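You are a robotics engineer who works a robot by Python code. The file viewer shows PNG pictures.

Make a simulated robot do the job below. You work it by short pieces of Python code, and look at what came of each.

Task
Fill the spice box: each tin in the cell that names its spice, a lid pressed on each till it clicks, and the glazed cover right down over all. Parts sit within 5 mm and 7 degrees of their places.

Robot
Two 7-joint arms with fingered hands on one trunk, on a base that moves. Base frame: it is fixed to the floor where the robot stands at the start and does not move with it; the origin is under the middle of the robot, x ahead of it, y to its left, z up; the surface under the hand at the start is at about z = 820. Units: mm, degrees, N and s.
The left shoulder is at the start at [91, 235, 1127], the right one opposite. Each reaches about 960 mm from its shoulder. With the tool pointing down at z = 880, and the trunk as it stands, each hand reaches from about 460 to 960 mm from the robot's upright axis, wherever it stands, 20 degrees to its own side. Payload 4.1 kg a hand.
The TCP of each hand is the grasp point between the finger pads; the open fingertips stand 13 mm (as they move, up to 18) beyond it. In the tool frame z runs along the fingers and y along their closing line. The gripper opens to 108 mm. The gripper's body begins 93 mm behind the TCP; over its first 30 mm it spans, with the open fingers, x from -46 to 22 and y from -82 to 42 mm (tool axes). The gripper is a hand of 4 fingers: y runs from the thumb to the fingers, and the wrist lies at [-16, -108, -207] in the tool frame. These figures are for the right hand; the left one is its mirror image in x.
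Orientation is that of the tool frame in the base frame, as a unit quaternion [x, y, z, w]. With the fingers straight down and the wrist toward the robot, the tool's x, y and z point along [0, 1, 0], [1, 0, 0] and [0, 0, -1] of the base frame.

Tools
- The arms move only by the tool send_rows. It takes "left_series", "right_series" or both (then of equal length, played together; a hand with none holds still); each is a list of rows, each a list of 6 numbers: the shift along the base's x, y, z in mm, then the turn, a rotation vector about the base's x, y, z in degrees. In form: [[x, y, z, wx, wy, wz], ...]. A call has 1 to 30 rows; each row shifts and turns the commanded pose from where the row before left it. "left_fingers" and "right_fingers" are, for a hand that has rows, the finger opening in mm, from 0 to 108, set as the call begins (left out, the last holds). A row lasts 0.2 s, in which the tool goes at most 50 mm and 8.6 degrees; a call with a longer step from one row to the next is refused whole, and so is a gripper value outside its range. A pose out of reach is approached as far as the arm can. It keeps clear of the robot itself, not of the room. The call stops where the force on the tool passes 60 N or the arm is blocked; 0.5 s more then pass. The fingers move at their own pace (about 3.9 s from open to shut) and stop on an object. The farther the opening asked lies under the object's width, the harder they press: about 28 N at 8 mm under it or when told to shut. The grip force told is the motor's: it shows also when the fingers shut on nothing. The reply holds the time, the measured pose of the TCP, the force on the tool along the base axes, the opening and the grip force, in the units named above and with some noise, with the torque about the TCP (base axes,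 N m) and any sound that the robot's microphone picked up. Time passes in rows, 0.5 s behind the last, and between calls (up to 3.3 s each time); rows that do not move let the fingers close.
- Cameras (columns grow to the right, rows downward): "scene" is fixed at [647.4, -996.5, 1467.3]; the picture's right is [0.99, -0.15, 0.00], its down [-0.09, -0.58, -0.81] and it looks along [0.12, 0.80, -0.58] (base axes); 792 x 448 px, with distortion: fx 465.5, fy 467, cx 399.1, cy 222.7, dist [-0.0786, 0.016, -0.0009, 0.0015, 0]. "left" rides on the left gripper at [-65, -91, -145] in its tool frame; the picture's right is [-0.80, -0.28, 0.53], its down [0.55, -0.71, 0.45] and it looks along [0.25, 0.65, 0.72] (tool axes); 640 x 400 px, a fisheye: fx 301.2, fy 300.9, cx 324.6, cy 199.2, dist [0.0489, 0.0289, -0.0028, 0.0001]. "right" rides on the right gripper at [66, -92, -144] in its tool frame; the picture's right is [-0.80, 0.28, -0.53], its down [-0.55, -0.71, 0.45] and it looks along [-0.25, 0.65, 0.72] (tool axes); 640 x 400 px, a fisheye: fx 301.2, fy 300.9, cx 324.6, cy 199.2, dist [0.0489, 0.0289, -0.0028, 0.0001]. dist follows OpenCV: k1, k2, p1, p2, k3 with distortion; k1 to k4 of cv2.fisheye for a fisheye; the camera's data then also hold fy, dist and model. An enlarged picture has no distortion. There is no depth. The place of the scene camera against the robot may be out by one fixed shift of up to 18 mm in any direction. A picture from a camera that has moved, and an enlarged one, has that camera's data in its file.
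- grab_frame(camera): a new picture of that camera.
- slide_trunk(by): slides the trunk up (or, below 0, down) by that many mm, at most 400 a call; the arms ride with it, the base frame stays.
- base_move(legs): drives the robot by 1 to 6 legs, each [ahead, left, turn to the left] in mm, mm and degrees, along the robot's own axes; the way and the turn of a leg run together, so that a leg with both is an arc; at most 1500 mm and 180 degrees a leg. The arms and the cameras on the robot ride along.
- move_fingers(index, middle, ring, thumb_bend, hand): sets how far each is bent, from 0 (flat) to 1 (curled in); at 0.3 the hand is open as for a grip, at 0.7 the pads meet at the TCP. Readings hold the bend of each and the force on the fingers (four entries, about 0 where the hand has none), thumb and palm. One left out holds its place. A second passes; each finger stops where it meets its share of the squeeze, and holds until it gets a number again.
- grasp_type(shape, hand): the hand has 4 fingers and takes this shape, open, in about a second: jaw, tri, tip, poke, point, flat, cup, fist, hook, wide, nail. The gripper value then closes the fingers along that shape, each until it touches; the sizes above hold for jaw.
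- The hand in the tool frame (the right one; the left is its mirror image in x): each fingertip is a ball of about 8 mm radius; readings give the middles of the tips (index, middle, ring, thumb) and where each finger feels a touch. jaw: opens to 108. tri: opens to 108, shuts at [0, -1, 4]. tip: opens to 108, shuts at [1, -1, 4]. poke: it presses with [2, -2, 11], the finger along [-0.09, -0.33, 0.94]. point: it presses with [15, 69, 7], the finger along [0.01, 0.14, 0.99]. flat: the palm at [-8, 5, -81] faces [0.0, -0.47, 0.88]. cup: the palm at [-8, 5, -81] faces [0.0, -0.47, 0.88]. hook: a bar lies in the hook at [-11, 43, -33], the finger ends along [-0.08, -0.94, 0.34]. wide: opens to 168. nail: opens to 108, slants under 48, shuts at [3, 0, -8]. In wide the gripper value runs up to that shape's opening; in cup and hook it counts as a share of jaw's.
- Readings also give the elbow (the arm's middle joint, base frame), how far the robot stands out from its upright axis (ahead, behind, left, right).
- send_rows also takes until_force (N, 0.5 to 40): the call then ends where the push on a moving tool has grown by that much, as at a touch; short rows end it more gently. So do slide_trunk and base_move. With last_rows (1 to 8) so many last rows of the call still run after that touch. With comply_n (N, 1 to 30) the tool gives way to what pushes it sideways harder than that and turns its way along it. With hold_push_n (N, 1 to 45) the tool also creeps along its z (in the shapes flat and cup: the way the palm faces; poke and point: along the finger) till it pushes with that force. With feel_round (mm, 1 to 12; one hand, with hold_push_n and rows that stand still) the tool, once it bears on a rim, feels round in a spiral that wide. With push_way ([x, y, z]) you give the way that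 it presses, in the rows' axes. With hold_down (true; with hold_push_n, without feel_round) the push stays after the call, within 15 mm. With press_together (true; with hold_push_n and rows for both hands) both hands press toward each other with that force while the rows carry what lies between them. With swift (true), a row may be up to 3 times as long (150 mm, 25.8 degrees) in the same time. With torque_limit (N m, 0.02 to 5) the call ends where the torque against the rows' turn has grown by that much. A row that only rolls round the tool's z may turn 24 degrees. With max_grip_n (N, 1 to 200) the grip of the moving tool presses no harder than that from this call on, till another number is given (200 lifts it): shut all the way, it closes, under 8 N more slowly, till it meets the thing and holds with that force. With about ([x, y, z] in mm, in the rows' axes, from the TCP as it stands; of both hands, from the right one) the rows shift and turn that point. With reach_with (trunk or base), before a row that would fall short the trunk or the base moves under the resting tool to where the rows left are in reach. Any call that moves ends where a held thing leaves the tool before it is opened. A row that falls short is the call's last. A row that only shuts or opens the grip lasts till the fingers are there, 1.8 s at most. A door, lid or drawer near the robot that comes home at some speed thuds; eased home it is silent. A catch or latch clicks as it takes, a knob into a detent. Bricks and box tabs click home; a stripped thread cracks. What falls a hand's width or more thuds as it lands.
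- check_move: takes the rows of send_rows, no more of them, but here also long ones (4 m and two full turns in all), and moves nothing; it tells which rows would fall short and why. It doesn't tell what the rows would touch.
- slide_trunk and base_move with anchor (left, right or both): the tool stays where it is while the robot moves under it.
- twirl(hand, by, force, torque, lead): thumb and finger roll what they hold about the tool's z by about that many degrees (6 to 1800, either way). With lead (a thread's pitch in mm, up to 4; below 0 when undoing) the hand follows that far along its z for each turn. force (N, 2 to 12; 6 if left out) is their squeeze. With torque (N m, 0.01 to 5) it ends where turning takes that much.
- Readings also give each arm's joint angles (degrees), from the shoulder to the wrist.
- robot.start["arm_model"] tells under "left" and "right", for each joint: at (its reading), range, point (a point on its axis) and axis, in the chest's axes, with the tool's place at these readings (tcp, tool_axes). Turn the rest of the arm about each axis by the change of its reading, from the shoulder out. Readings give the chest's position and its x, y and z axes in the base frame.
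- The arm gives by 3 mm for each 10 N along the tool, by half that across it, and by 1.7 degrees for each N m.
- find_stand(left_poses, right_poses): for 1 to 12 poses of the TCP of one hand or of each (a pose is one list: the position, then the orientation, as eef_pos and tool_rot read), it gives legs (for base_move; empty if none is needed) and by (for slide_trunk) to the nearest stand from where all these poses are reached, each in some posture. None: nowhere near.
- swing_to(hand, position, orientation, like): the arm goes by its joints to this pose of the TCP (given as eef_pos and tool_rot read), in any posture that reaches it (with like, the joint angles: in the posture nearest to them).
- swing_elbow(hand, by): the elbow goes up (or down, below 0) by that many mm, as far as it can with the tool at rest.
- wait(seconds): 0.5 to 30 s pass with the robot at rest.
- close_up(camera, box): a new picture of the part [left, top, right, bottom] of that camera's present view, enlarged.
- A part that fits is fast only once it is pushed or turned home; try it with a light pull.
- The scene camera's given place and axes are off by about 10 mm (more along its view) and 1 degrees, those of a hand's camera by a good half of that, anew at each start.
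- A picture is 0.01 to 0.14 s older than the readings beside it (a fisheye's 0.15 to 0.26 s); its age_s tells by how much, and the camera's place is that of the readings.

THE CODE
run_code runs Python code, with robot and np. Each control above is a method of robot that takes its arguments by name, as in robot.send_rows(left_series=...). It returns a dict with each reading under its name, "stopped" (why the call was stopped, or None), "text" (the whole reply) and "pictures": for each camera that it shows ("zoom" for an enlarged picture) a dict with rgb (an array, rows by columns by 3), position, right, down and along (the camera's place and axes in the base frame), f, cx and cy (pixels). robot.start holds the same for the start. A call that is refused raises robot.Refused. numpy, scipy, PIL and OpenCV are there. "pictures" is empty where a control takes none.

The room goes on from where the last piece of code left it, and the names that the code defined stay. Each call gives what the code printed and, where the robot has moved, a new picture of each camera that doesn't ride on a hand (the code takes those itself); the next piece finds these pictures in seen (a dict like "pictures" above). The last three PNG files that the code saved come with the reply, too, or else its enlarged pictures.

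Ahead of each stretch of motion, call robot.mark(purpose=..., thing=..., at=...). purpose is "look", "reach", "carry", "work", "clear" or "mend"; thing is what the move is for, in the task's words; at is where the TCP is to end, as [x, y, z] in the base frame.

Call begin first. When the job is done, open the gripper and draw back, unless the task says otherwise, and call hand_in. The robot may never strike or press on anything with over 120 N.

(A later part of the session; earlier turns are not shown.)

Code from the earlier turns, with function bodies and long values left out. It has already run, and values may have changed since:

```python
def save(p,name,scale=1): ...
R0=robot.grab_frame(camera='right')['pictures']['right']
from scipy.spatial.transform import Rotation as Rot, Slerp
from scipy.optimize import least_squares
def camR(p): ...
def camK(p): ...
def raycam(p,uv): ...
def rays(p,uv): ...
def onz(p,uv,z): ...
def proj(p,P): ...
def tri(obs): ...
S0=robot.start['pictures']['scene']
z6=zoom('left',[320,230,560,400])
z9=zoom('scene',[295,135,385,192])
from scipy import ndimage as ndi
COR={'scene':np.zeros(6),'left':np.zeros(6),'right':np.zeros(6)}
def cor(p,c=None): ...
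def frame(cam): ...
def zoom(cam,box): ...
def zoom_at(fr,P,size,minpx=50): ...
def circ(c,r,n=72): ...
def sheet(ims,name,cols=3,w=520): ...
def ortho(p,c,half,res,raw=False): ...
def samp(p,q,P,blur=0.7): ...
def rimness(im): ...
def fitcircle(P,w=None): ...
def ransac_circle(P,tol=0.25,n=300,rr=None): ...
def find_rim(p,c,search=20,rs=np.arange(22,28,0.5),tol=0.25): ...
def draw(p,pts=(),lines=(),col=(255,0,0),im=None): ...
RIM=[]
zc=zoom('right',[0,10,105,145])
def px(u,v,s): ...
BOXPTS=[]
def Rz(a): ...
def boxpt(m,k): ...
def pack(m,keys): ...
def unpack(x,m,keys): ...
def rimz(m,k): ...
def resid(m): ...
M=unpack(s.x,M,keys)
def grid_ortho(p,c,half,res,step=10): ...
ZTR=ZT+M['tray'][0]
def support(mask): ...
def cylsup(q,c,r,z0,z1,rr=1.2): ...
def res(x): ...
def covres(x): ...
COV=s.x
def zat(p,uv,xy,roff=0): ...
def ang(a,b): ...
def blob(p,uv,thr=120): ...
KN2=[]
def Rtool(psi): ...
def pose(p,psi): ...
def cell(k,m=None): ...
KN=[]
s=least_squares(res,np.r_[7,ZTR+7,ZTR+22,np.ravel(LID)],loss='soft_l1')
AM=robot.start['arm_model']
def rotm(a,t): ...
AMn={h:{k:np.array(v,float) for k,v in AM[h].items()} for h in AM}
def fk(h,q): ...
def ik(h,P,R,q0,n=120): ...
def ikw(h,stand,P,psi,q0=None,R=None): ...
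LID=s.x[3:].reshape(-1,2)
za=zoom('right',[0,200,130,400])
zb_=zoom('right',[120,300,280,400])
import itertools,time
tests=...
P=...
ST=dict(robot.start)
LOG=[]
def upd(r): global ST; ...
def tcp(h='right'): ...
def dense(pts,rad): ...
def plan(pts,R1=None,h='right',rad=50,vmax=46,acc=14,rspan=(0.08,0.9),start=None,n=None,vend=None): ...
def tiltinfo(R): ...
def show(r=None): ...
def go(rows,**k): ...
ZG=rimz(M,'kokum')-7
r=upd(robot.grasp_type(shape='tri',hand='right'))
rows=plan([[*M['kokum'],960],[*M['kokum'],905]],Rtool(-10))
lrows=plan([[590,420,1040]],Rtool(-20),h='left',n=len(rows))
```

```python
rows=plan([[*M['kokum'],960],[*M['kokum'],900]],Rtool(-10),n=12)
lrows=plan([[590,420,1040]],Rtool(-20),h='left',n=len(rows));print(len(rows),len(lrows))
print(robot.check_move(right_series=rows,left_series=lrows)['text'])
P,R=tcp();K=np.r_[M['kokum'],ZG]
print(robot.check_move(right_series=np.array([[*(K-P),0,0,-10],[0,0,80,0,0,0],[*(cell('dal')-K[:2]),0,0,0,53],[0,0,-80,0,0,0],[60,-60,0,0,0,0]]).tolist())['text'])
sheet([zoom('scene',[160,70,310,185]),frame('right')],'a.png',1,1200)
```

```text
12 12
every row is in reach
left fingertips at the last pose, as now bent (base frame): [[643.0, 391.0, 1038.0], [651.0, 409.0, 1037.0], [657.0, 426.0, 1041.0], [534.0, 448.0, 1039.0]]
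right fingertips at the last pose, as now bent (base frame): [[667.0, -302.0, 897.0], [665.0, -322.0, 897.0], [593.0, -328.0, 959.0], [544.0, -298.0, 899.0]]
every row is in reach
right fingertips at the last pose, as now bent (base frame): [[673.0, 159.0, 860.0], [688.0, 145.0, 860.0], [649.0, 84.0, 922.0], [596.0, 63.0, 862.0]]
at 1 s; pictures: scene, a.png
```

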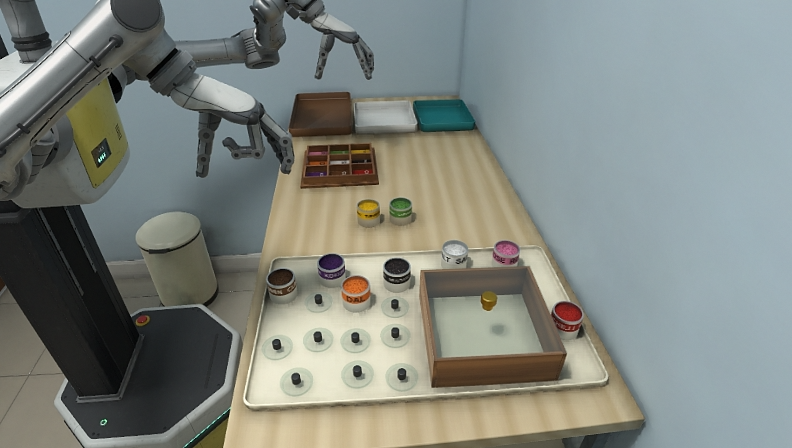

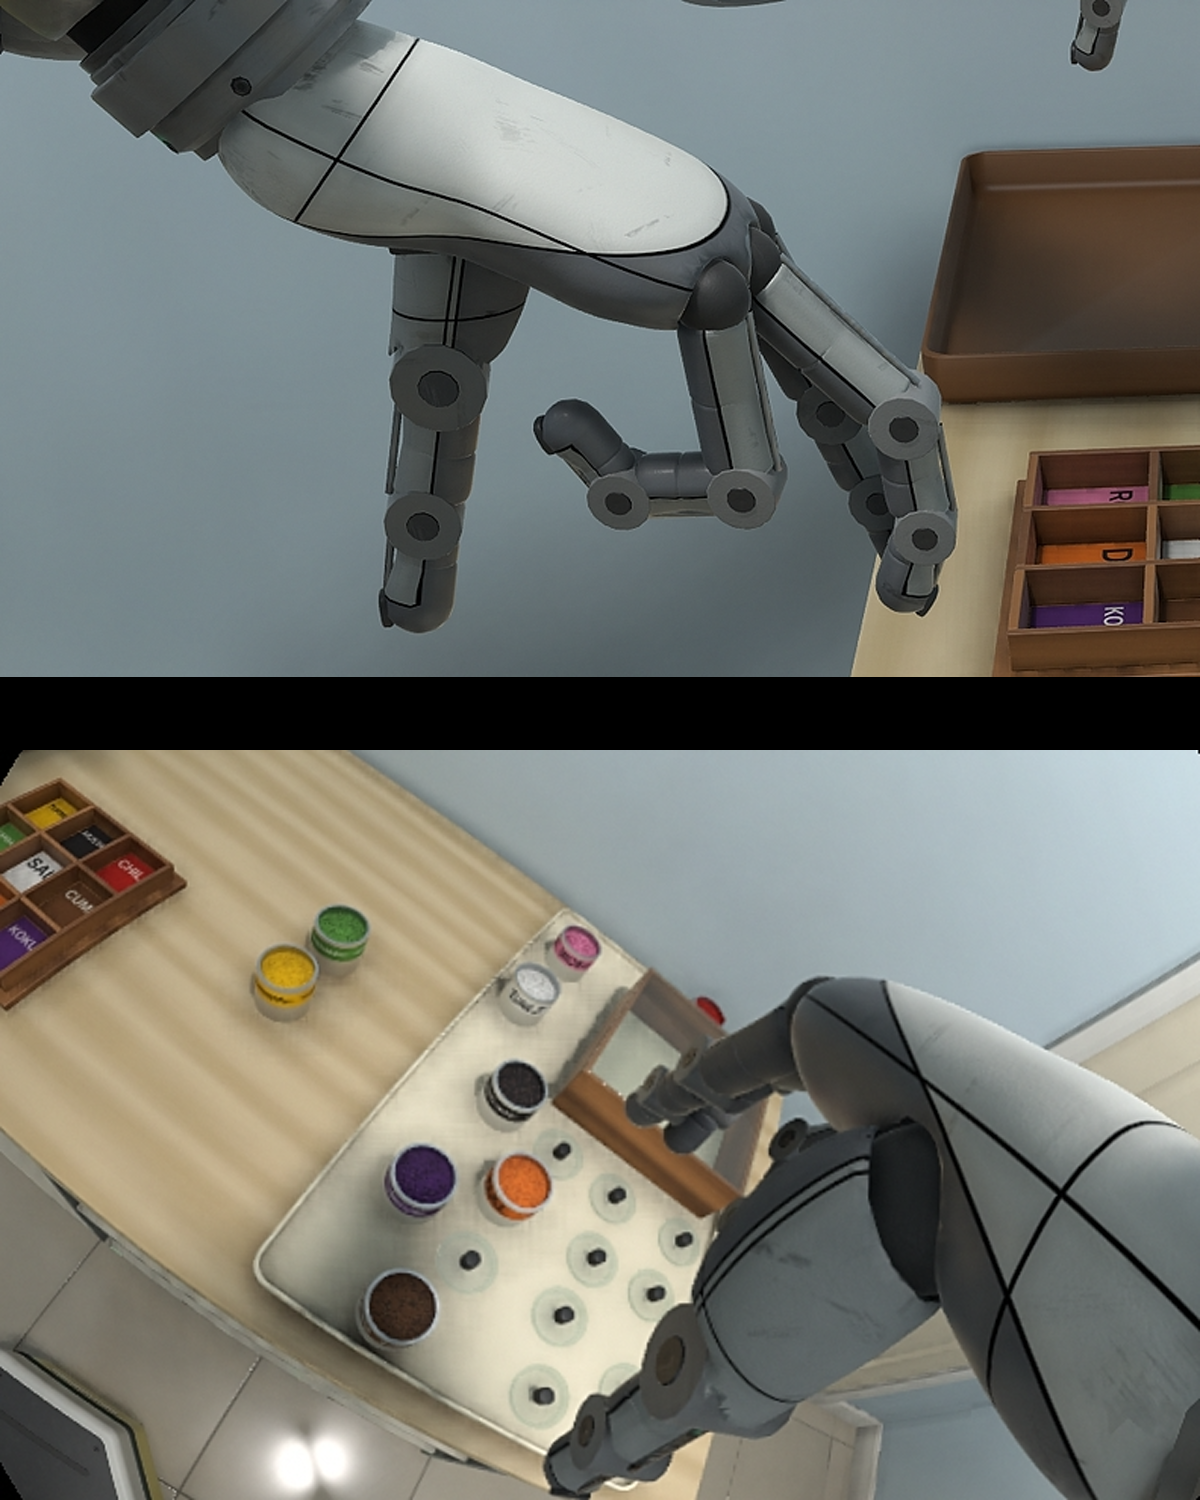

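```python
r=upd(robot.send_rows(right_series=rows,left_series=lrows,right_fingers=72));show(r);print(r['right_fingertips'],r['left_eef_pos'],r['right_joint angles'])
R1=frame('right');L1=frame('left')
sheet([R1,L1],'a.png',1,1200)
HE=[]
def he(fr):
    P,R=tcp(fr['cam']);t=R.inv().apply(fr['position']-P);Rc=(R.inv()*Rot.from_matrix(camR(fr)))
    if fr['cam']=='right': HE.append(np.r_[t,Rc.as_rotvec(degrees=True)])
    return np.r_[t,Rc.as_rotvec(degrees=True)]
print(he(R1))
new=[];ims=[]
for fr,ks in((R1,['kokum','mustard','turmeric','cardamom','salt','rose']),(L1,['turmeric','cardamom','salt','rose'])):
  for k in ks:
    c=np.r_[M[k],rimz(M,k)];p=zoom_at(fr,c,75)
    if p is None: continue
    try: f=find_rim(p,c,10,np.arange(22.5,25.5,.5))
    except Exception as e: print(k,e);continue
    f['name']=k;new.append(f);print(fr['cam'],k,f['c'][:2]-M[k],round(f['r'],2),f['n']);ims.append(draw(p,f['uv'],col=(0,255,255)))
sheet(ims,'b.png',4,400)
```

```text
t 4.5 P [ 606.  -301.4  902.1] psi -10.0 tilt [ 0.16 -0.01] F [0.2, -0.1, -0.5] w 72.7 g 0.0 stop None {"left joints allow a turn about the tool's z of": [180.0, -150.0], "right joints allow a turn about the tool's z of": [310.0, -30.0]}
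[[9.0, 43.1, 5.1], [-9.6, 42.3, 4.7], [-26.9, -6.9, -58.2], [-5.0, -43.4, 3.0]] [589.7, 420.0, 1042.1] [48.5, 69.8, -34.6, 111.9, -125.0, 83.0, -124.1]
[  64.19  -92.62 -143.75  -34.39   48.29  141.3 ]
right kokum [-0.37 -2.  ] 24.08 120
right mustard [ 1.88 -2.86] 24.21 70
right turmeric [1.33 1.24] 24.08 118
right cardamom [2.76 1.21] 24.11 117
right salt [ 4.65 -2.21] 24.17 112
right rose [ 7.02 -2.64] 24.2 112
left turmeric [ 1.12 -7.71] 23.78 120
left cardamom [ 1.64 -7.89] 23.83 120
at 4 s; pictures: scene, a.png, b.png
```

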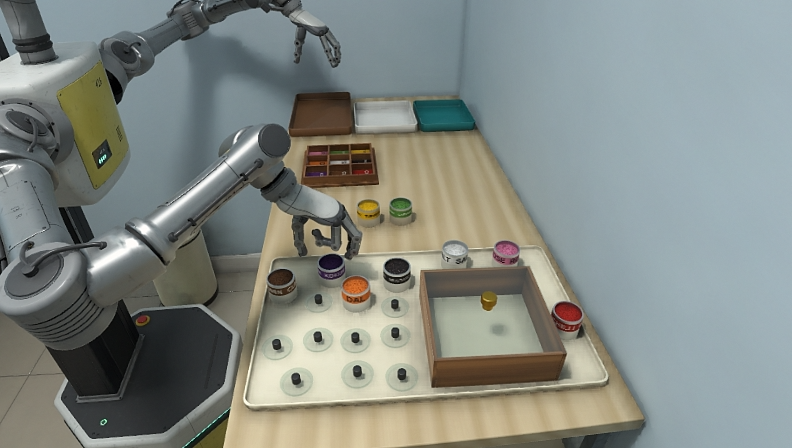

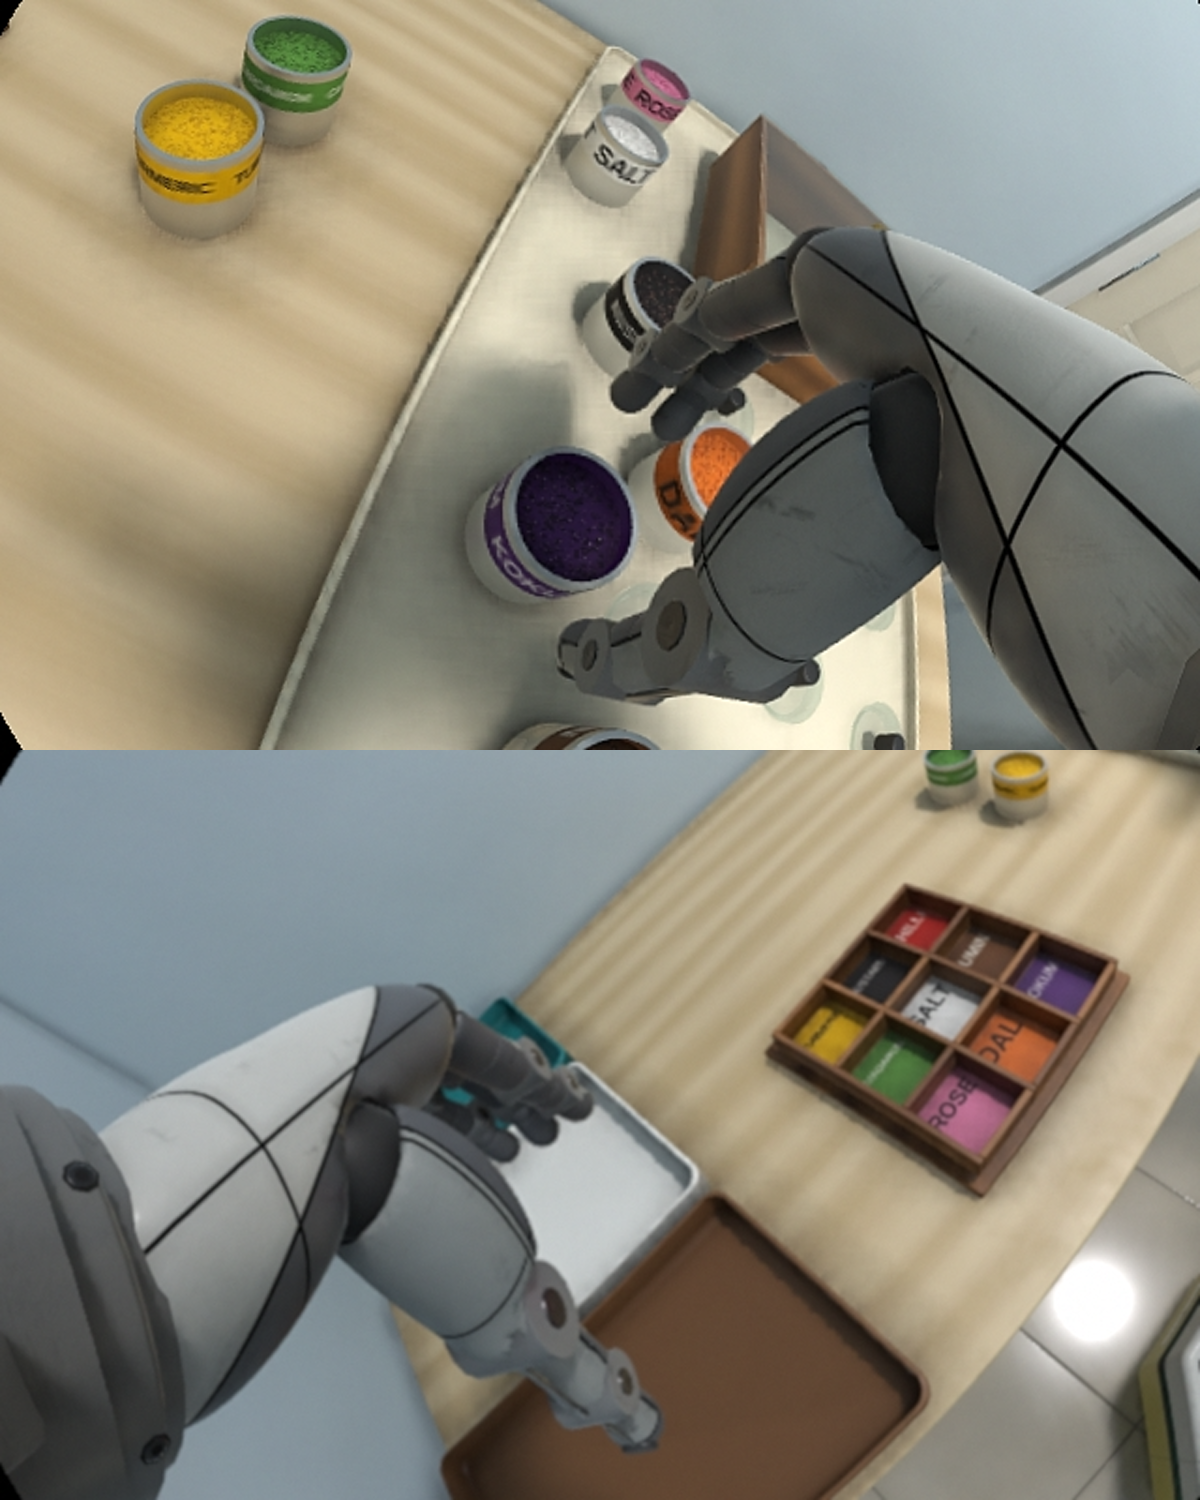

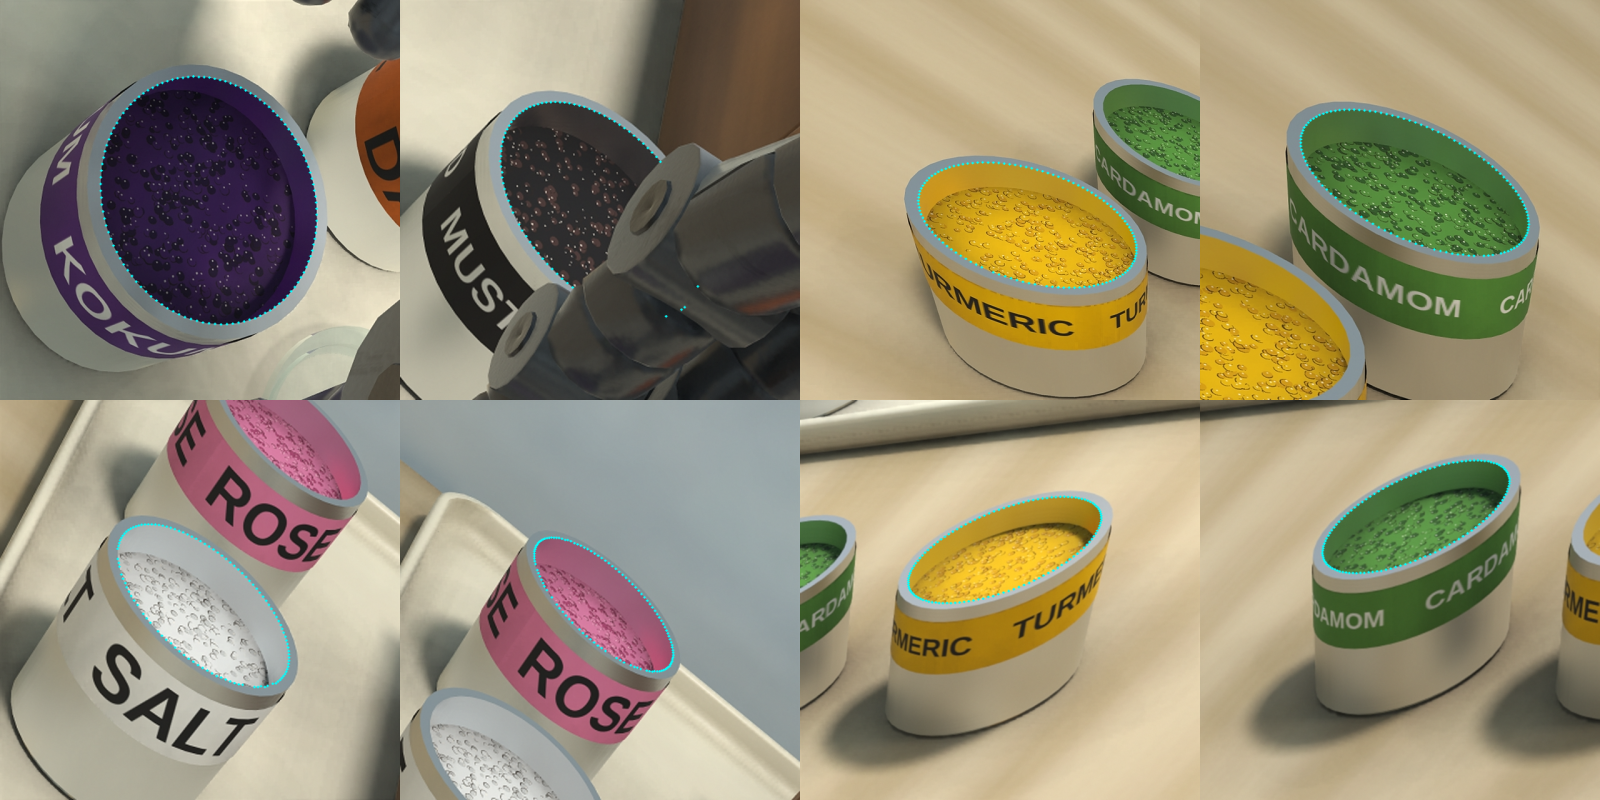

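```python
RIM+=new
M['wt']=np.array([4.5])
def box_samples(m):
    w=m['bdim'][0];t=m['wt'][0];pit=(2*w-t)/3;out=[]
    for ax in (0,1):
        for l in range(4):
            for sd in (-1,1):
                for c in (-1,0,1):
                    for s_ in np.linspace(-22,22,6): out.append((ax,l,sd,c*pit+s_))
    return np.array(out)
def box_off(m,E):
    w=m['bdim'][0];t=m['wt'][0];pit=(2*w-t)/3
    return (E[:,1]-1.5)*pit+E[:,2]*t/2
def occluded(o,P,cyls):
    occ=np.zeros(len(P),bool)
    for (x,y,z0,z1,r) in cyls:
        for z in np.linspace(z0,z1,12):
            t=(z-P[:,2])/(o[2]-P[:,2]);Q=P+(o-P)*t[:,None]
            occ|=(t>=0)&(np.hypot(Q[:,0]-x,Q[:,1]-y)<r)
    return occ
def box_edges(p,m,w=1.6,cyls=(),shift=(0,0,0),q=None):
    q=cor(p) if q is None else q
    E=box_samples(m);off=box_off(m,E);d=np.arange(-w,w+.01,0.1);al=np.array([-2,-1,0,1,2.])
    n=(off[:,None,None]+d[None,:,None])+0*al;a=E[:,3][:,None,None]+al+0*d[None,:,None];ax=(E[:,0]==0)[:,None,None]
    Lc=np.stack([np.where(ax,n,a),np.where(ax,a,n),0*n],-1)
    P=Lc@Rz(m['box'][2]+shift[2]).T+np.r_[m['box'][:2]+shift[:2],m['zt'][0]+m['bdim'][3]]
    v=samp(p,q,P).mean(2);gr=np.linalg.norm(ndi.gaussian_filter1d(v,2,axis=1,order=1),axis=-1)
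    ok=~np.isnan(gr).any(1);gr=np.nan_to_num(gr);j=gr.argmax(1);ok&=(j>1)&(j<len(d)-2)&(gr.max(1)>1.6)
    Pe=P[np.arange(len(E)),j,2];ok&=~occluded(q['position'],Pe,cyls)
    return dict(p=p,E=E[ok],uv=proj(q,Pe[ok]),g=gr.max(1)[ok])
def box_res(m,b,q,shift=(0,0,0)):
    P=onz(q,b['uv'],m['zt'][0]+m['bdim'][3]).reshape(-1,3)
    Lc=(P-np.r_[m['box'][:2]+shift[:2],0])@Rz(m['box'][2]+shift[2]);E=b['E']
    return np.where(E[:,0]==0,Lc[:,0],Lc[:,1])-box_off(m,E)
def find_box(p,search=6,cyls=()):
    best=(-1,);q=cor(p)
    # coarse: each axis on its own
    sh=np.zeros(3)
    for ax in (0,1):
        sc=[];ds=np.arange(-search,search+.01,0.5)
        for d in ds:
            s_=np.zeros(3);s_[ax]=d;b=box_edges(p,M,0.7,cyls,s_);sc.append(np.sqrt(b['g'][b['E'][:,0]==ax]).sum())
        sh[ax]=ds[np.argmax(sc)]
    for w in (1.8,1.0):
        b=box_edges(p,M,w,cyls,sh)
        s=least_squares(lambda x:np.r_[box_res(M,b,q,x),x[2]*1.0],sh,loss='cauchy',f_scale=0.25);sh=s.x
    k=np.abs(s.fun[:-1])<0.6
    b={**b,'E':b['E'][k],'uv':b['uv'][k],'shift':sh,'n':int(k.sum())};return b
BE=[]
for p in (z9,z6,zc,zoom_at(L1,np.r_[M['box'][:2],845],280)):
    b=find_box(p,8);BE.append(b);print(p['cam'],b['shift'],b['n'])
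sheet([draw(b['p'],b['uv'],col=(0,255,255)) for b in BE],'a.png',2,760)
def fid(p): return None if p['cam']=='scene' else 'f_%s_%.0f_%.0f_%.0f'%(p['cam'],*np.round(p['position']/5))
def corm(p,m):
    c=m['c_'+p['cam']];k=fid(p)
    return cor(p,c+m[k] if k in m else c)
def resid(m,fs=(0.6,0.08)):
    r=[]
    for f in RIM:
        k=f['name'];P=onz(corm(f['p'],m),f['uv'][::8],rimz(m,k))
        r.append((np.linalg.norm(P[:,:2]-m[k],axis=1)-m['ri'][0])/0.2)
    for p,k,uv in BOXPTS:
        q=corm(p,m);r.append(np.cross(rays(q,uv)[0],boxpt(m,k)-q['position'])/0.7)
    for b in BE: r.append(box_res(m,b,corm(b['p'],m))/0.8)
    r.append(m['c_scene']/[12,12,20,.7,.7,.7]);r.append(m['c_left']/[4,4,8,.4,.4,.4]);r.append(m['c_right']/[4,4,8,.4,.4,.4])
    r.append((m['zt']-820)/4)
    for k in m:
        if k.startswith('f_'): r.append(m[k]/np.repeat(fs,3))
    return np.concatenate(r)
def BA(verbose=True):
    global M
    for p in [f['p'] for f in RIM]+[b['p'] for b in BE]:
        if fid(p) and fid(p) not in M: M[fid(p)]=np.zeros(6)
    keys=list(M);t0=time.time()
    s=least_squares(lambda x:resid(unpack(x,M,keys)),pack(M,keys),loss='soft_l1',max_nfev=12)
    M=unpack(s.x,M,keys);print('cost',s.cost,len(s.fun),time.time()-t0)
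    for c in COR: COR[c]=M['c_'+c].copy()
    sd=unpack(np.sqrt(np.diag(np.linalg.pinv(s.jac.T@s.jac))),M,keys)
    if verbose:
        for k in keys: print(k,M[k],'+-',sd[k])
BA()
```

```text
scene [-0.32 -0.31 -0.01] 204
left [ 0.19  0.29 -0.09] 242
right [ 0.02 -0.03 -0.03] 258
left [ 1.64 -6.02 -0.25] 196
cost 595.5839592672116 1432 1.1203320026397705
c_scene [-8.32 15.71 -4.93  0.38  0.04 -0.62] +- [4.02 2.92 4.41 0.03 0.14 0.1 ]
c_left [  0.69   0.02 -13.92   0.11   0.12   0.01] +- [2.55 2.38 3.72 0.18 0.13 0.14]
c_right [-0.87 -2.83  6.12 -0.44 -0.54 -0.4 ] +- [2.71 2.71 3.62 0.14 0.14 0.15]
zt [820.19] +- [3.03]
H [45.78] +- [0.63]
tray [3.97] +- [0.12]
ri [23.68] +- [0.07]
box [639.24 166.32  -1.94] +- [2.99 2.24 0.18]
bdim [ 94.62 103.77   6.85  27.22] +- [0.28 0.36 0.71 0.61]
turmeric [ 697.65 -106.16] +- [2.84 2.27]
cardamom [ 773.48 -108.76] +- [2.77 2.23]
salt [ 858.92 -292.33] +- [2.8  2.41]
rose [ 964.18 -306.16] +- [2.77 2.44]
mustard [ 733.63 -332.5 ] +- [2.91 2.49]
dal [ 651.03 -374.37] +- [3.03 2.61]
kokum [ 607.69 -303.16] +- [3.02 2.54]
cumin [ 512.39 -336.13] +- [3.17 2.69]
chilli [1013.36 -491.82] +- [2.97 2.75]
wt [4.51] +- [0.07]
f_left_115_17_246 [ 0.01 -0.01 -0.    0.11  0.07 -0.05] +- [0.57 0.57 0.57 0.16 0.11 0.08]
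f_right_81_-58_252 [ 0.01 -0.01 -0.    0.07  0.08  0.04] +- [0.52 0.49 0.57 0.1  0.12 0.08]
f_right_105_-44_209 [-0.03  0.01  0.02 -0.13 -0.15 -0.09] +- [0.51 0.48 0.57 0.11 0.13 0.08]
f_left_96_78_238 [-0.01  0.03  0.01 -0.25 -0.12  0.06] +- [0.58 0.58 0.57 0.17 0.13 0.08]
at 4 s; pictures: a.png
```

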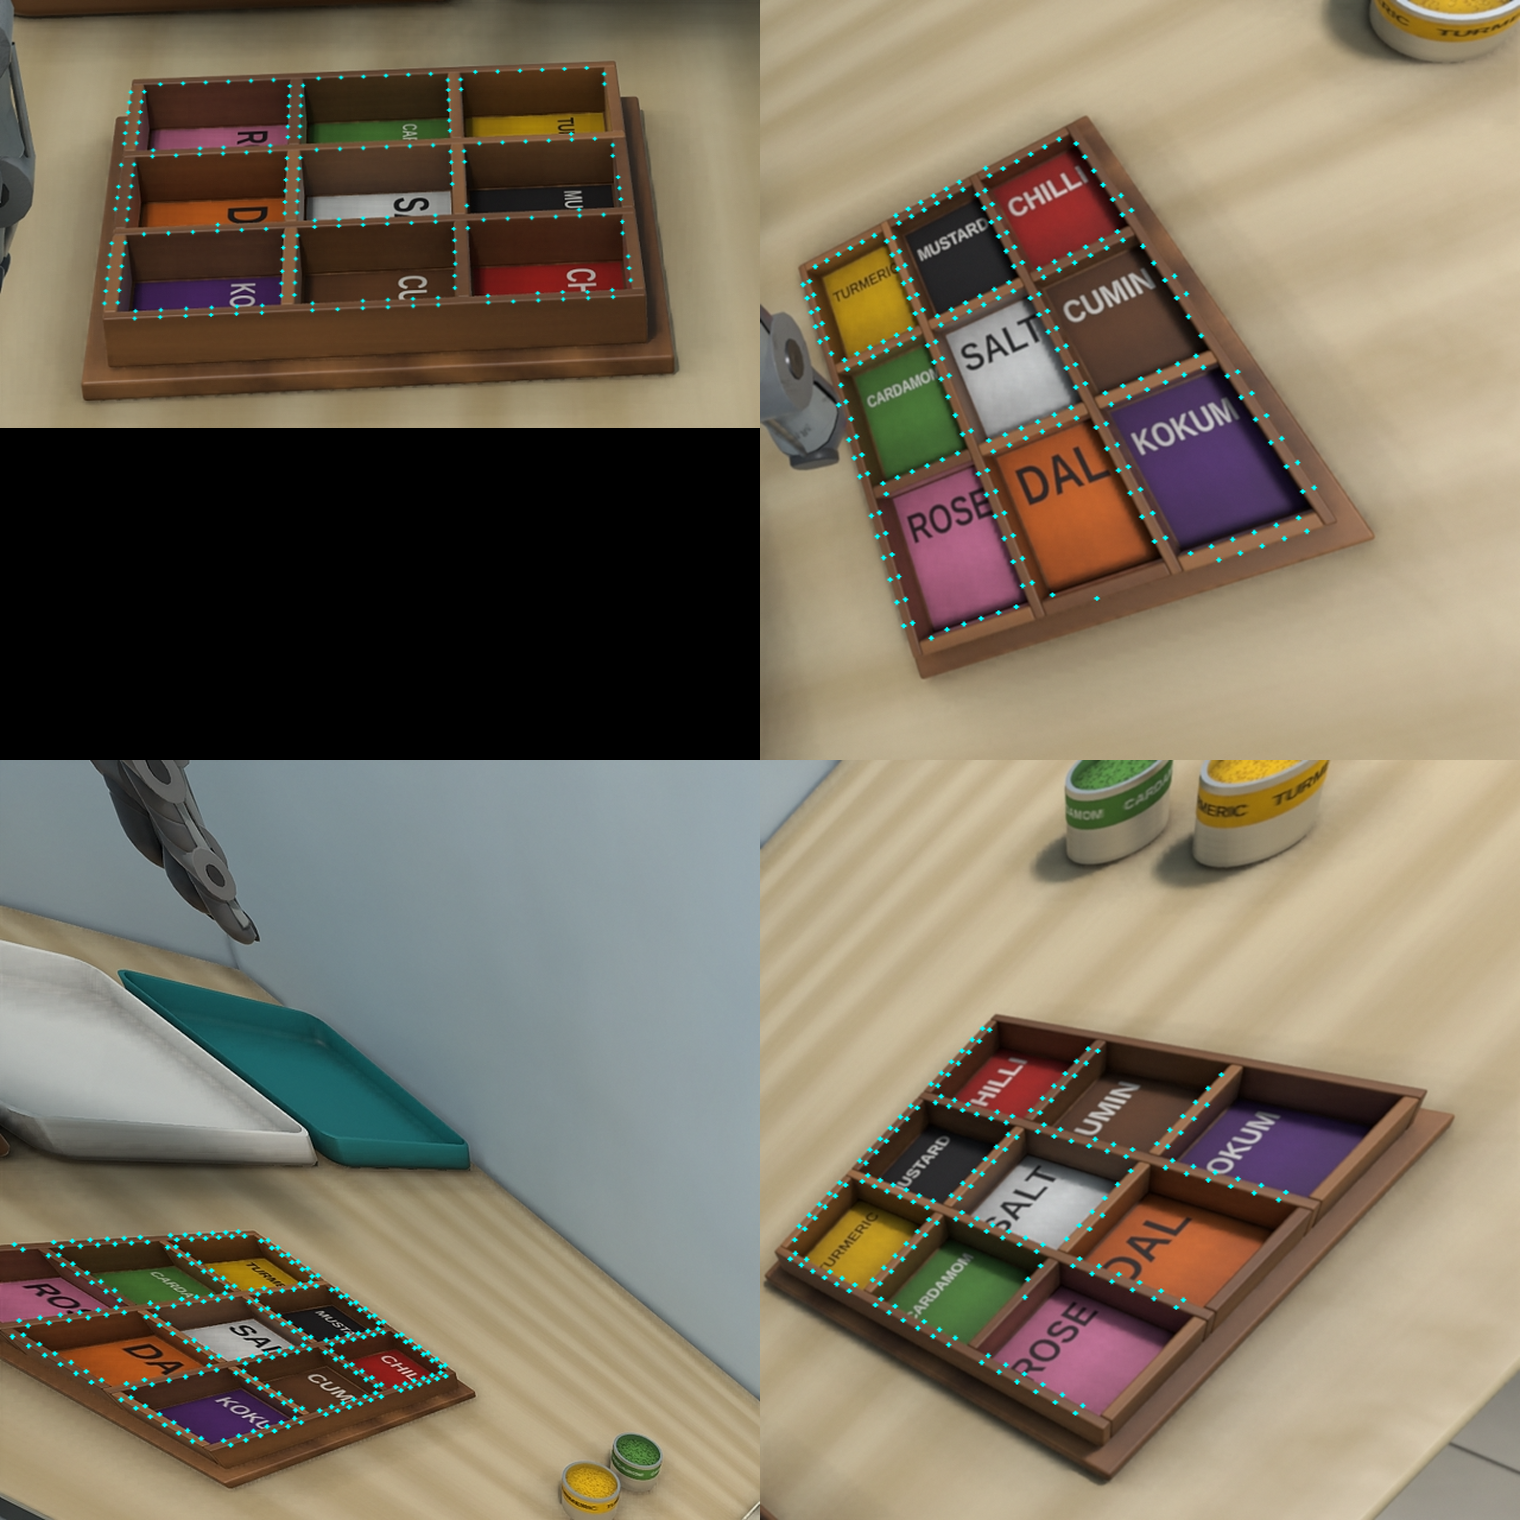

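```python
def BA(verbose=True):
    global M
    for p in [f['p'] for f in RIM]+[b['p'] for b in BE]:
        if fid(p) and fid(p) not in M: M[fid(p)]=np.zeros(6)
    keys=list(M);t0=time.time();fun=lambda x:resid(unpack(x,M,keys))
    s=least_squares(fun,pack(M,keys),x_scale='jac',max_nfev=30)
    s=least_squares(fun,s.x,loss='soft_l1',x_scale='jac',max_nfev=20)
    M=unpack(s.x,M,keys);print('cost',s.cost,len(s.fun),time.time()-t0)
    for c in COR: COR[c]=M['c_'+c].copy()
    sd=unpack(np.sqrt(np.diag(np.linalg.pinv(s.jac.T@s.jac))),M,keys)
    if verbose:
        for k in keys: print(k,M[k],'+-',sd[k])
BA()
P,R=tcp()
p=zoom_at(R1,P,130);q=corm(p,M)
def sph(q,X,r):
    d=X-q['position'];d/=np.linalg.norm(d);a=np.cross(d,[0.3,0.2,1]);a/=np.linalg.norm(a);b=np.cross(d,a);t=np.linspace(0,2*np.pi,40)
    return proj(q,X+r*(np.outer(np.cos(t),a)+np.outer(np.sin(t),b)))
tips=P+R.apply(ST['right_fingertips'])
i1=draw(p,lines=[sph(q,X,8) for X in tips])
Sx=frame('scene');p2=zoom_at(Sx,P-[0,0,15],110)
i2=draw(p2,lines=[sph(cor(p2),X,8) for X in tips])
sheet([i1,i2],'a.png',1,1000)
print(he(frame('right')))
```

```text
cost 51.219520307184496 1432 3.0131869316101074
c_scene [-10.52  13.27   6.69   0.39  -0.01  -0.67] +- [4.06 3.8  4.38 0.03 0.13 0.1 ]
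c_left [  3.83   0.6  -12.84   0.16   0.12  -0.13] +- [3.23 2.53 4.15 0.11 0.11 0.13]
c_right [-3.3  -4.12  8.04 -0.36 -0.53 -0.44] +- [3.02 2.95 4.21 0.11 0.1  0.13]
zt [823.41] +- [4.11]
H [45.17] +- [0.63]
tray [3.87] +- [0.11]
ri [23.39] +- [0.06]
box [637.37 163.08  -1.9 ] +- [2.72 2.46 0.17]
bdim [ 93.71 102.45   6.86  26.87] +- [0.24 0.33 0.72 0.61]
turmeric [ 695.47 -105.95] +- [2.69 2.46]
cardamom [ 770.36 -108.39] +- [2.61 2.39]
salt [ 855.08 -289.6 ] +- [2.69 2.47]
rose [ 959.06 -303.11] +- [2.65 2.44]
mustard [ 731.31 -329.47] +- [2.84 2.6 ]
dal [ 649.78 -370.93] +- [2.97 2.73]
kokum [ 606.88 -300.64] +- [2.94 2.71]
cumin [ 512.78 -333.35] +- [3.09 2.87]
chilli [1007.8  -486.51] +- [2.89 2.66]
wt [4.72] +- [0.06]
f_left_115_17_246 [-0.03 -0.12 -0.35  0.04  0.05  0.01] +- [0.56 0.57 0.64 0.07 0.08 0.06]
f_right_81_-58_252 [ 0.02 -0.13  0.01  0.01  0.03  0.01] +- [0.5  0.5  0.57 0.06 0.07 0.06]
f_right_105_-44_209 [-0.08  0.06  0.03 -0.02 -0.05 -0.03] +- [0.5  0.49 0.57 0.06 0.07 0.06]
f_left_96_78_238 [ 0.1   0.13  0.29 -0.03 -0.04 -0.02] +- [0.57 0.58 0.62 0.07 0.08 0.06]
[  64.19  -92.62 -143.75  -34.39   48.29  141.3 ]
at 4 s; pictures: a.png
```

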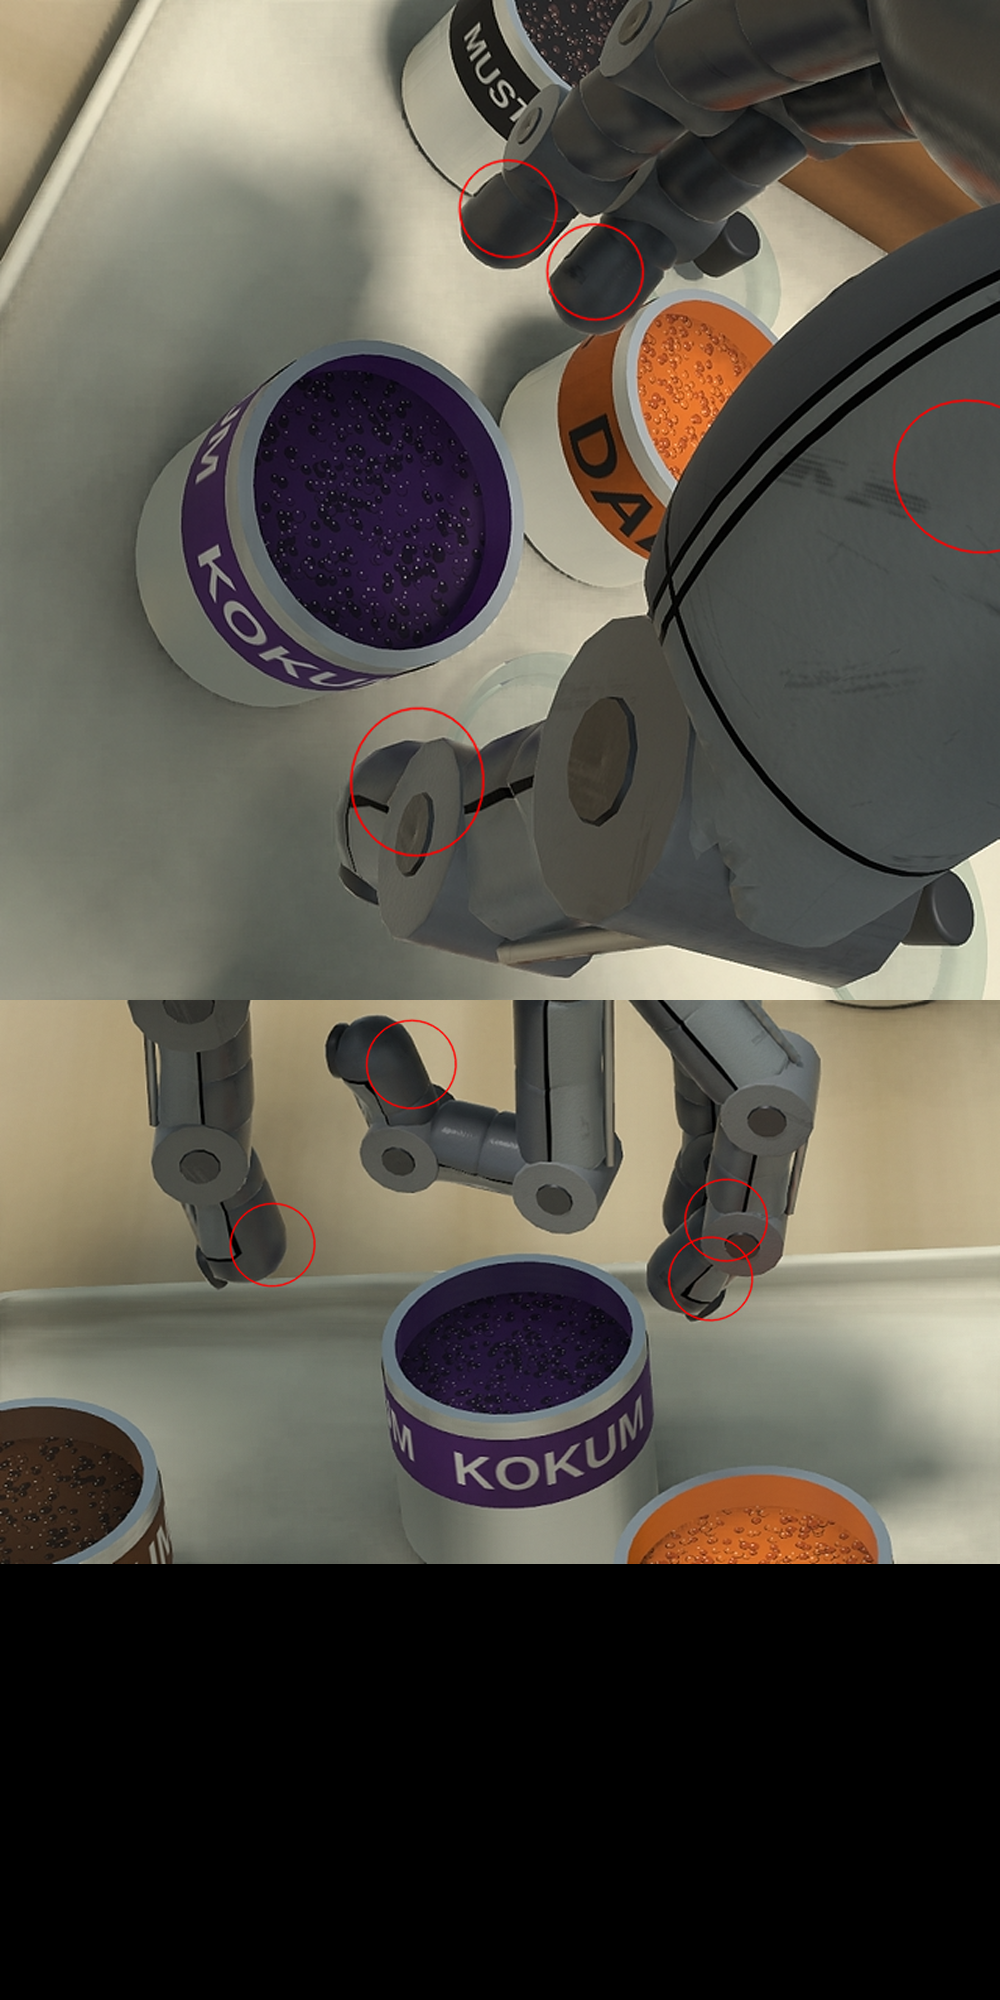

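```python
RHE=Rot.concatenate([Rtool(0).inv()*Rot.from_matrix(camR(R0)),Rot.from_quat(robot.start['right_tool_rot']).inv()*Rot.from_matrix(camR(R0)),Rot.from_rotvec(HE[0][3:],degrees=True),Rtool(-10).inv()*Rot.from_matrix(camR(R1))])
print(RHE.as_rotvec(degrees=True));RHE=RHE.mean();THE=np.array([65.7,-92.2,-144.2])
def tcp_of(fr):
    R=Rot.from_matrix(camR(fr))*RHE.inv();return np.array(fr['position'])-R.apply(THE),R
P,R=tcp_of(R1);print(P,tiltinfo(R))
tips=P+R.apply(ST['right_fingertips'])
TIPOBS=[(p,tips[0],px(507,223,1.5625)),(p,tips[1],px(597,287,1.5625)),(p,tips[3],px(408,822,1.5625)),(p2,tips[3],px(243,240,1000/792)),(p2,tips[1],px(684,274,1000/792)),(p2,tips[2],px(378,56,1000/792))]
print(tri([(corm(p,M),TIPOBS[1][2]),(cor(p2),TIPOBS[4][2])]),tips[1]);print(tri([(corm(p,M),TIPOBS[2][2]),(cor(p2),TIPOBS[3][2])]),tips[3])
resid0=resid
def resid(m):
    r=[resid0(m,(0.4,0.05))]
    for p_,X,uv in TIPOBS:
        q=corm(p_,m);r.append(np.cross(rays(q,uv)[0],X-q['position'])/0.8)
    return np.concatenate(r)
BA();print(resid(M)[-18:].reshape(-1,3)*0.8)
```

```text
[[-34.2   48.04 141.38]
 [-34.06  48.31 141.41]
 [-34.39  48.29 141.3 ]
 [-34.41  48.51 141.24]]
[ 605.34 -303.06  901.79] (np.float64(-9.998706138429736), array([ 0.18, -0.1 ]))
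(array([ 641.44, -317.86,  899.19]), array([0.45, 0.45])) [ 645.35 -319.87  897.24]
(array([ 557.21, -297.95,  900.03]), array([0.3, 0.3])) [ 561.74 -300.46  898.65]
cost 56.46012135569844 1450 3.1867916584014893
c_scene [-4.05 15.49  8.09  0.39 -0.16 -0.78] +- [1.49 0.63 1.54 0.03 0.09 0.07]
c_left [ 6.46 -2.07 -9.81  0.07  0.04 -0.26] +- [1.02 0.82 1.17 0.08 0.09 0.09]
c_right [-1.4  -4.96 13.08 -0.27 -0.61 -0.57] +- [0.73 0.57 0.73 0.08 0.08 0.09]
zt [821.64] +- [0.81]
H [45.09] +- [0.61]
tray [3.88] +- [0.11]
ri [23.36] +- [0.04]
box [639.99 160.26  -1.72] +- [0.97 0.78 0.12]
bdim [ 93.56 102.3    6.82  26.8 ] +- [0.15 0.25 0.71 0.61]
turmeric [ 698.87 -108.19] +- [0.55 0.54]
cardamom [ 773.67 -110.38] +- [0.58 0.6 ]
salt [ 858.84 -291.07] +- [0.55 0.63]
rose [ 962.72 -304.22] +- [0.69 0.79]
mustard [ 735.38 -331.27] +- [0.45 0.5 ]
dal [ 654.11 -372.93] +- [0.44 0.48]
kokum [ 611.04 -302.87] +- [0.4  0.46]
cumin [ 517.17 -335.83] +- [0.44 0.53]
chilli [1011.99 -487.19] +- [0.88 0.91]
wt [4.71] +- [0.06]
f_left_115_17_246 [ 0.05 -0.09 -0.39  0.04  0.05  0.01] +- [0.38 0.39 0.56 0.05 0.07 0.04]
f_right_81_-58_252 [0.34 0.16 0.19 0.   0.04 0.01] +- [0.47 0.34 0.38 0.04 0.06 0.04]
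f_right_105_-44_209 [-0.38 -0.2  -0.17 -0.01 -0.05 -0.02] +- [0.47 0.35 0.37 0.04 0.06 0.04]
f_left_96_78_238 [-0.01  0.07  0.35 -0.03 -0.05 -0.02] +- [0.38 0.38 0.54 0.05 0.07 0.04]
[[-0.1   0.45 -0.33]
 [ 0.08  0.57 -0.33]
 [-0.36 -0.09 -0.01]
 [ 0.37 -0.32 -0.46]
 [ 0.25 -0.07 -0.09]
 [-0.12 -0.47 -0.63]]
at 4 s; pictures: none, as the robot has not moved
```

```python
FR=R1
def tcp(h='right'):
    if h=='left': return np.array(ST['left_eef_pos'],float),Rot.from_quat(ST['left_tool_rot'])
    return tcp_of(FR)
def show(r=None):
    P,R=tcp();ps,tl=tiltinfo(R)
    extra={k:v for k,v in (r or {}).items() if k not in robot.start and k!='pictures' and 'joints allow' not in k}
    print('t',ST['time'],'P',P,'(read %s)'%(np.array(ST['right_eef_pos'])-P).round(1),'psi %.1f'%ps,'tilt',tl,'F',ST['right_force'],'w',ST['right_gripper_width'],'g',ST['right_finger_force'],'stop',ST['stopped'],extra)
def go(rows,**k):
    global FR
    r=upd(robot.send_rows(right_series=np.array(rows,float).tolist(),**k));FR=frame('right');show(r);return r
def mark(pu,th,at): robot.mark(purpose=pu,thing=th,at=[round(float(v),1) for v in at])
TIN_T=np.array([-2.0,-0.5,-6.5])   # rim centre in the tool frame
def tin_grasp(k,psi): return np.r_[M[k],rimz(M,k)]-Rtool(psi).apply(TIN_T)
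G=tin_grasp('kokum',-10);print(G)
mark('reach','kokum tin',G)
go(plan([G+[0,0,20],G],Rtool(-10),rad=15,acc=8))
r=go([[0]*6],right_fingers=40,max_grip_n=12);print(r['text'])
def rim3d(views,c0,fixn=False):
    # circle of known radius, free centre and tilt, from one or more views
    def res(x):
        n=np.r_[np.radians(x[3:5]),1];n/=np.linalg.norm(n);out=[]
        for f in views:
            q=f.get('q') or cor(f['p']);d=rays(q,f['uv']);t=((x[:3]-q['position'])@n)/(d@n)
            out.append(np.linalg.norm(q['position']+d*t[:,None]-x[:3],axis=1)-M['ri'][0])
        return np.r_[np.concatenate(out),x[3:5]*(10 if fixn else 0.03)]
    s=least_squares(res,np.r_[c0,0,0]);return s.x
def held_tin():
    P,R=tcp();c=P+R.apply(TIN_T);p=zoom_at(FR,c,80);f=find_rim(p,c,6,np.arange(22.5,25,.5),tol=0.3)
    x=rim3d([f],c);print('held rim',x[:3],'tilt',x[3:],'n',f['n'],'in tool',R.inv().apply(x[:3]-P));return x,f
x,f=held_tin()
Sx=frame('scene');sheet([draw(f['p'],f['uv'],col=(0,255,255)),zoom_at(Sx,G,110)],'a.png',2,780)
```

```text
[ 611.88 -300.99  864.1 ]
t 6.0 P [ 612.51 -298.95  863.33] (read [-0.2 -0.  -0.3]) psi -10.0 tilt [-0.05 -0.07] F [0.3, 0.7, -0.2] w 72.7 g 0.1 stop None {}
t 7.5 P [ 612.63 -298.45  863.5 ] (read [-0.1 -0.1 -0.3]) psi -10.0 tilt [ 0.   -0.07] F [-0.6, -0.4, 0.3] w 43.9 g 12.0 stop None {'left_mean force': [0.19, -0.01, -0.06], 'right_mean force': [0.06, 0.06, 0.02], 'right_touch': [[7.3, 24.3, 3.8], [-7.8, 23.8, 5.9], None, [-1.4, -25.9, 3.3]]}
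time: 7.5
left_eef_pos: [589.8, 420.0, 1041.8]
left_tool_rot: [0.818, 0.576, -0.002, 0.002]
left_force: [-0.6, -0.2, -1.0]
left_mean force: [0.19, -0.01, -0.06]
left_ft_torque: [0.0, 0.02, 0.0]
left_gripper_width: 107.5
left_finger_force: 0.1
left_shape: jaw
left_bend: [0.3, 0.3, 0.3, 0.3]
left_finger forces: [0.0, 0.0, 0.0, 0.0, 0.0, 0.0]
left_fingertips: [[-9.6, 61.2, 4.1], [9.7, 61.7, 4.2], [28.4, 61.8, -0.7], [6.5, -60.8, 2.3]]
left_joint angles: [39.5, 88.3, -18.1, 117.1, 88.1, -71.2, 21.7]
left_elbow: [191.0, 605.8, 1138.4]
right_eef_pos: [612.5, -298.5, 863.2]
right_tool_rot: [0.766, 0.643, 0.0, 0.001]
right_force: [-0.6, -0.4, 0.3]
right_mean force: [0.06, 0.06, 0.02]
right_ft_torque: [0.03, 0.0, -0.01]
right_gripper_width: 43.9
right_finger_force: 12.0
right_shape: tri
right_bend: [0.54, 0.54, 0.98, 0.54]
right_finger forces: [5.0, 6.0, 0.0, 0.1, 11.0, 0.0]
right_fingertips: [[9.4, 29.4, 4.2], [-10.2, 28.8, 5.2], [-26.9, -6.7, -65.2], [-3.4, -31.9, 3.2]]
right_touch: [[7.3, 24.3, 3.8], [-7.8, 23.8, 5.9], -, [-1.4, -25.9, 3.3]]
right_joint angles: [46.2, 67.7, -36.9, 110.4, -128.8, 80.0, -123.5]
right_elbow: [289.3, -556.6, 1046.4]
right joints allow a turn about the tool's z of: [310.0, -30.0]
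trunk travel left (down, up): [-619.0, 321.0]
robot x, y, heading: [-3.2, 2.0, -0.0]
stands out: [678.0, 289.0, 678.0, 635.0]
chest position: [3.6, 0.6, 1109.1]
chest axes: [[1.0, 0.0, -0.0036], [0.0, 1.0, -0.0004], [0.0036, 0.0004, 1.0]]
held rim [ 612.33 -300.4   870.37] tilt [-0.05  0.25] n 99 in tool [-1.99  0.05 -6.87]
at 8 s; pictures: scene, a.png
```

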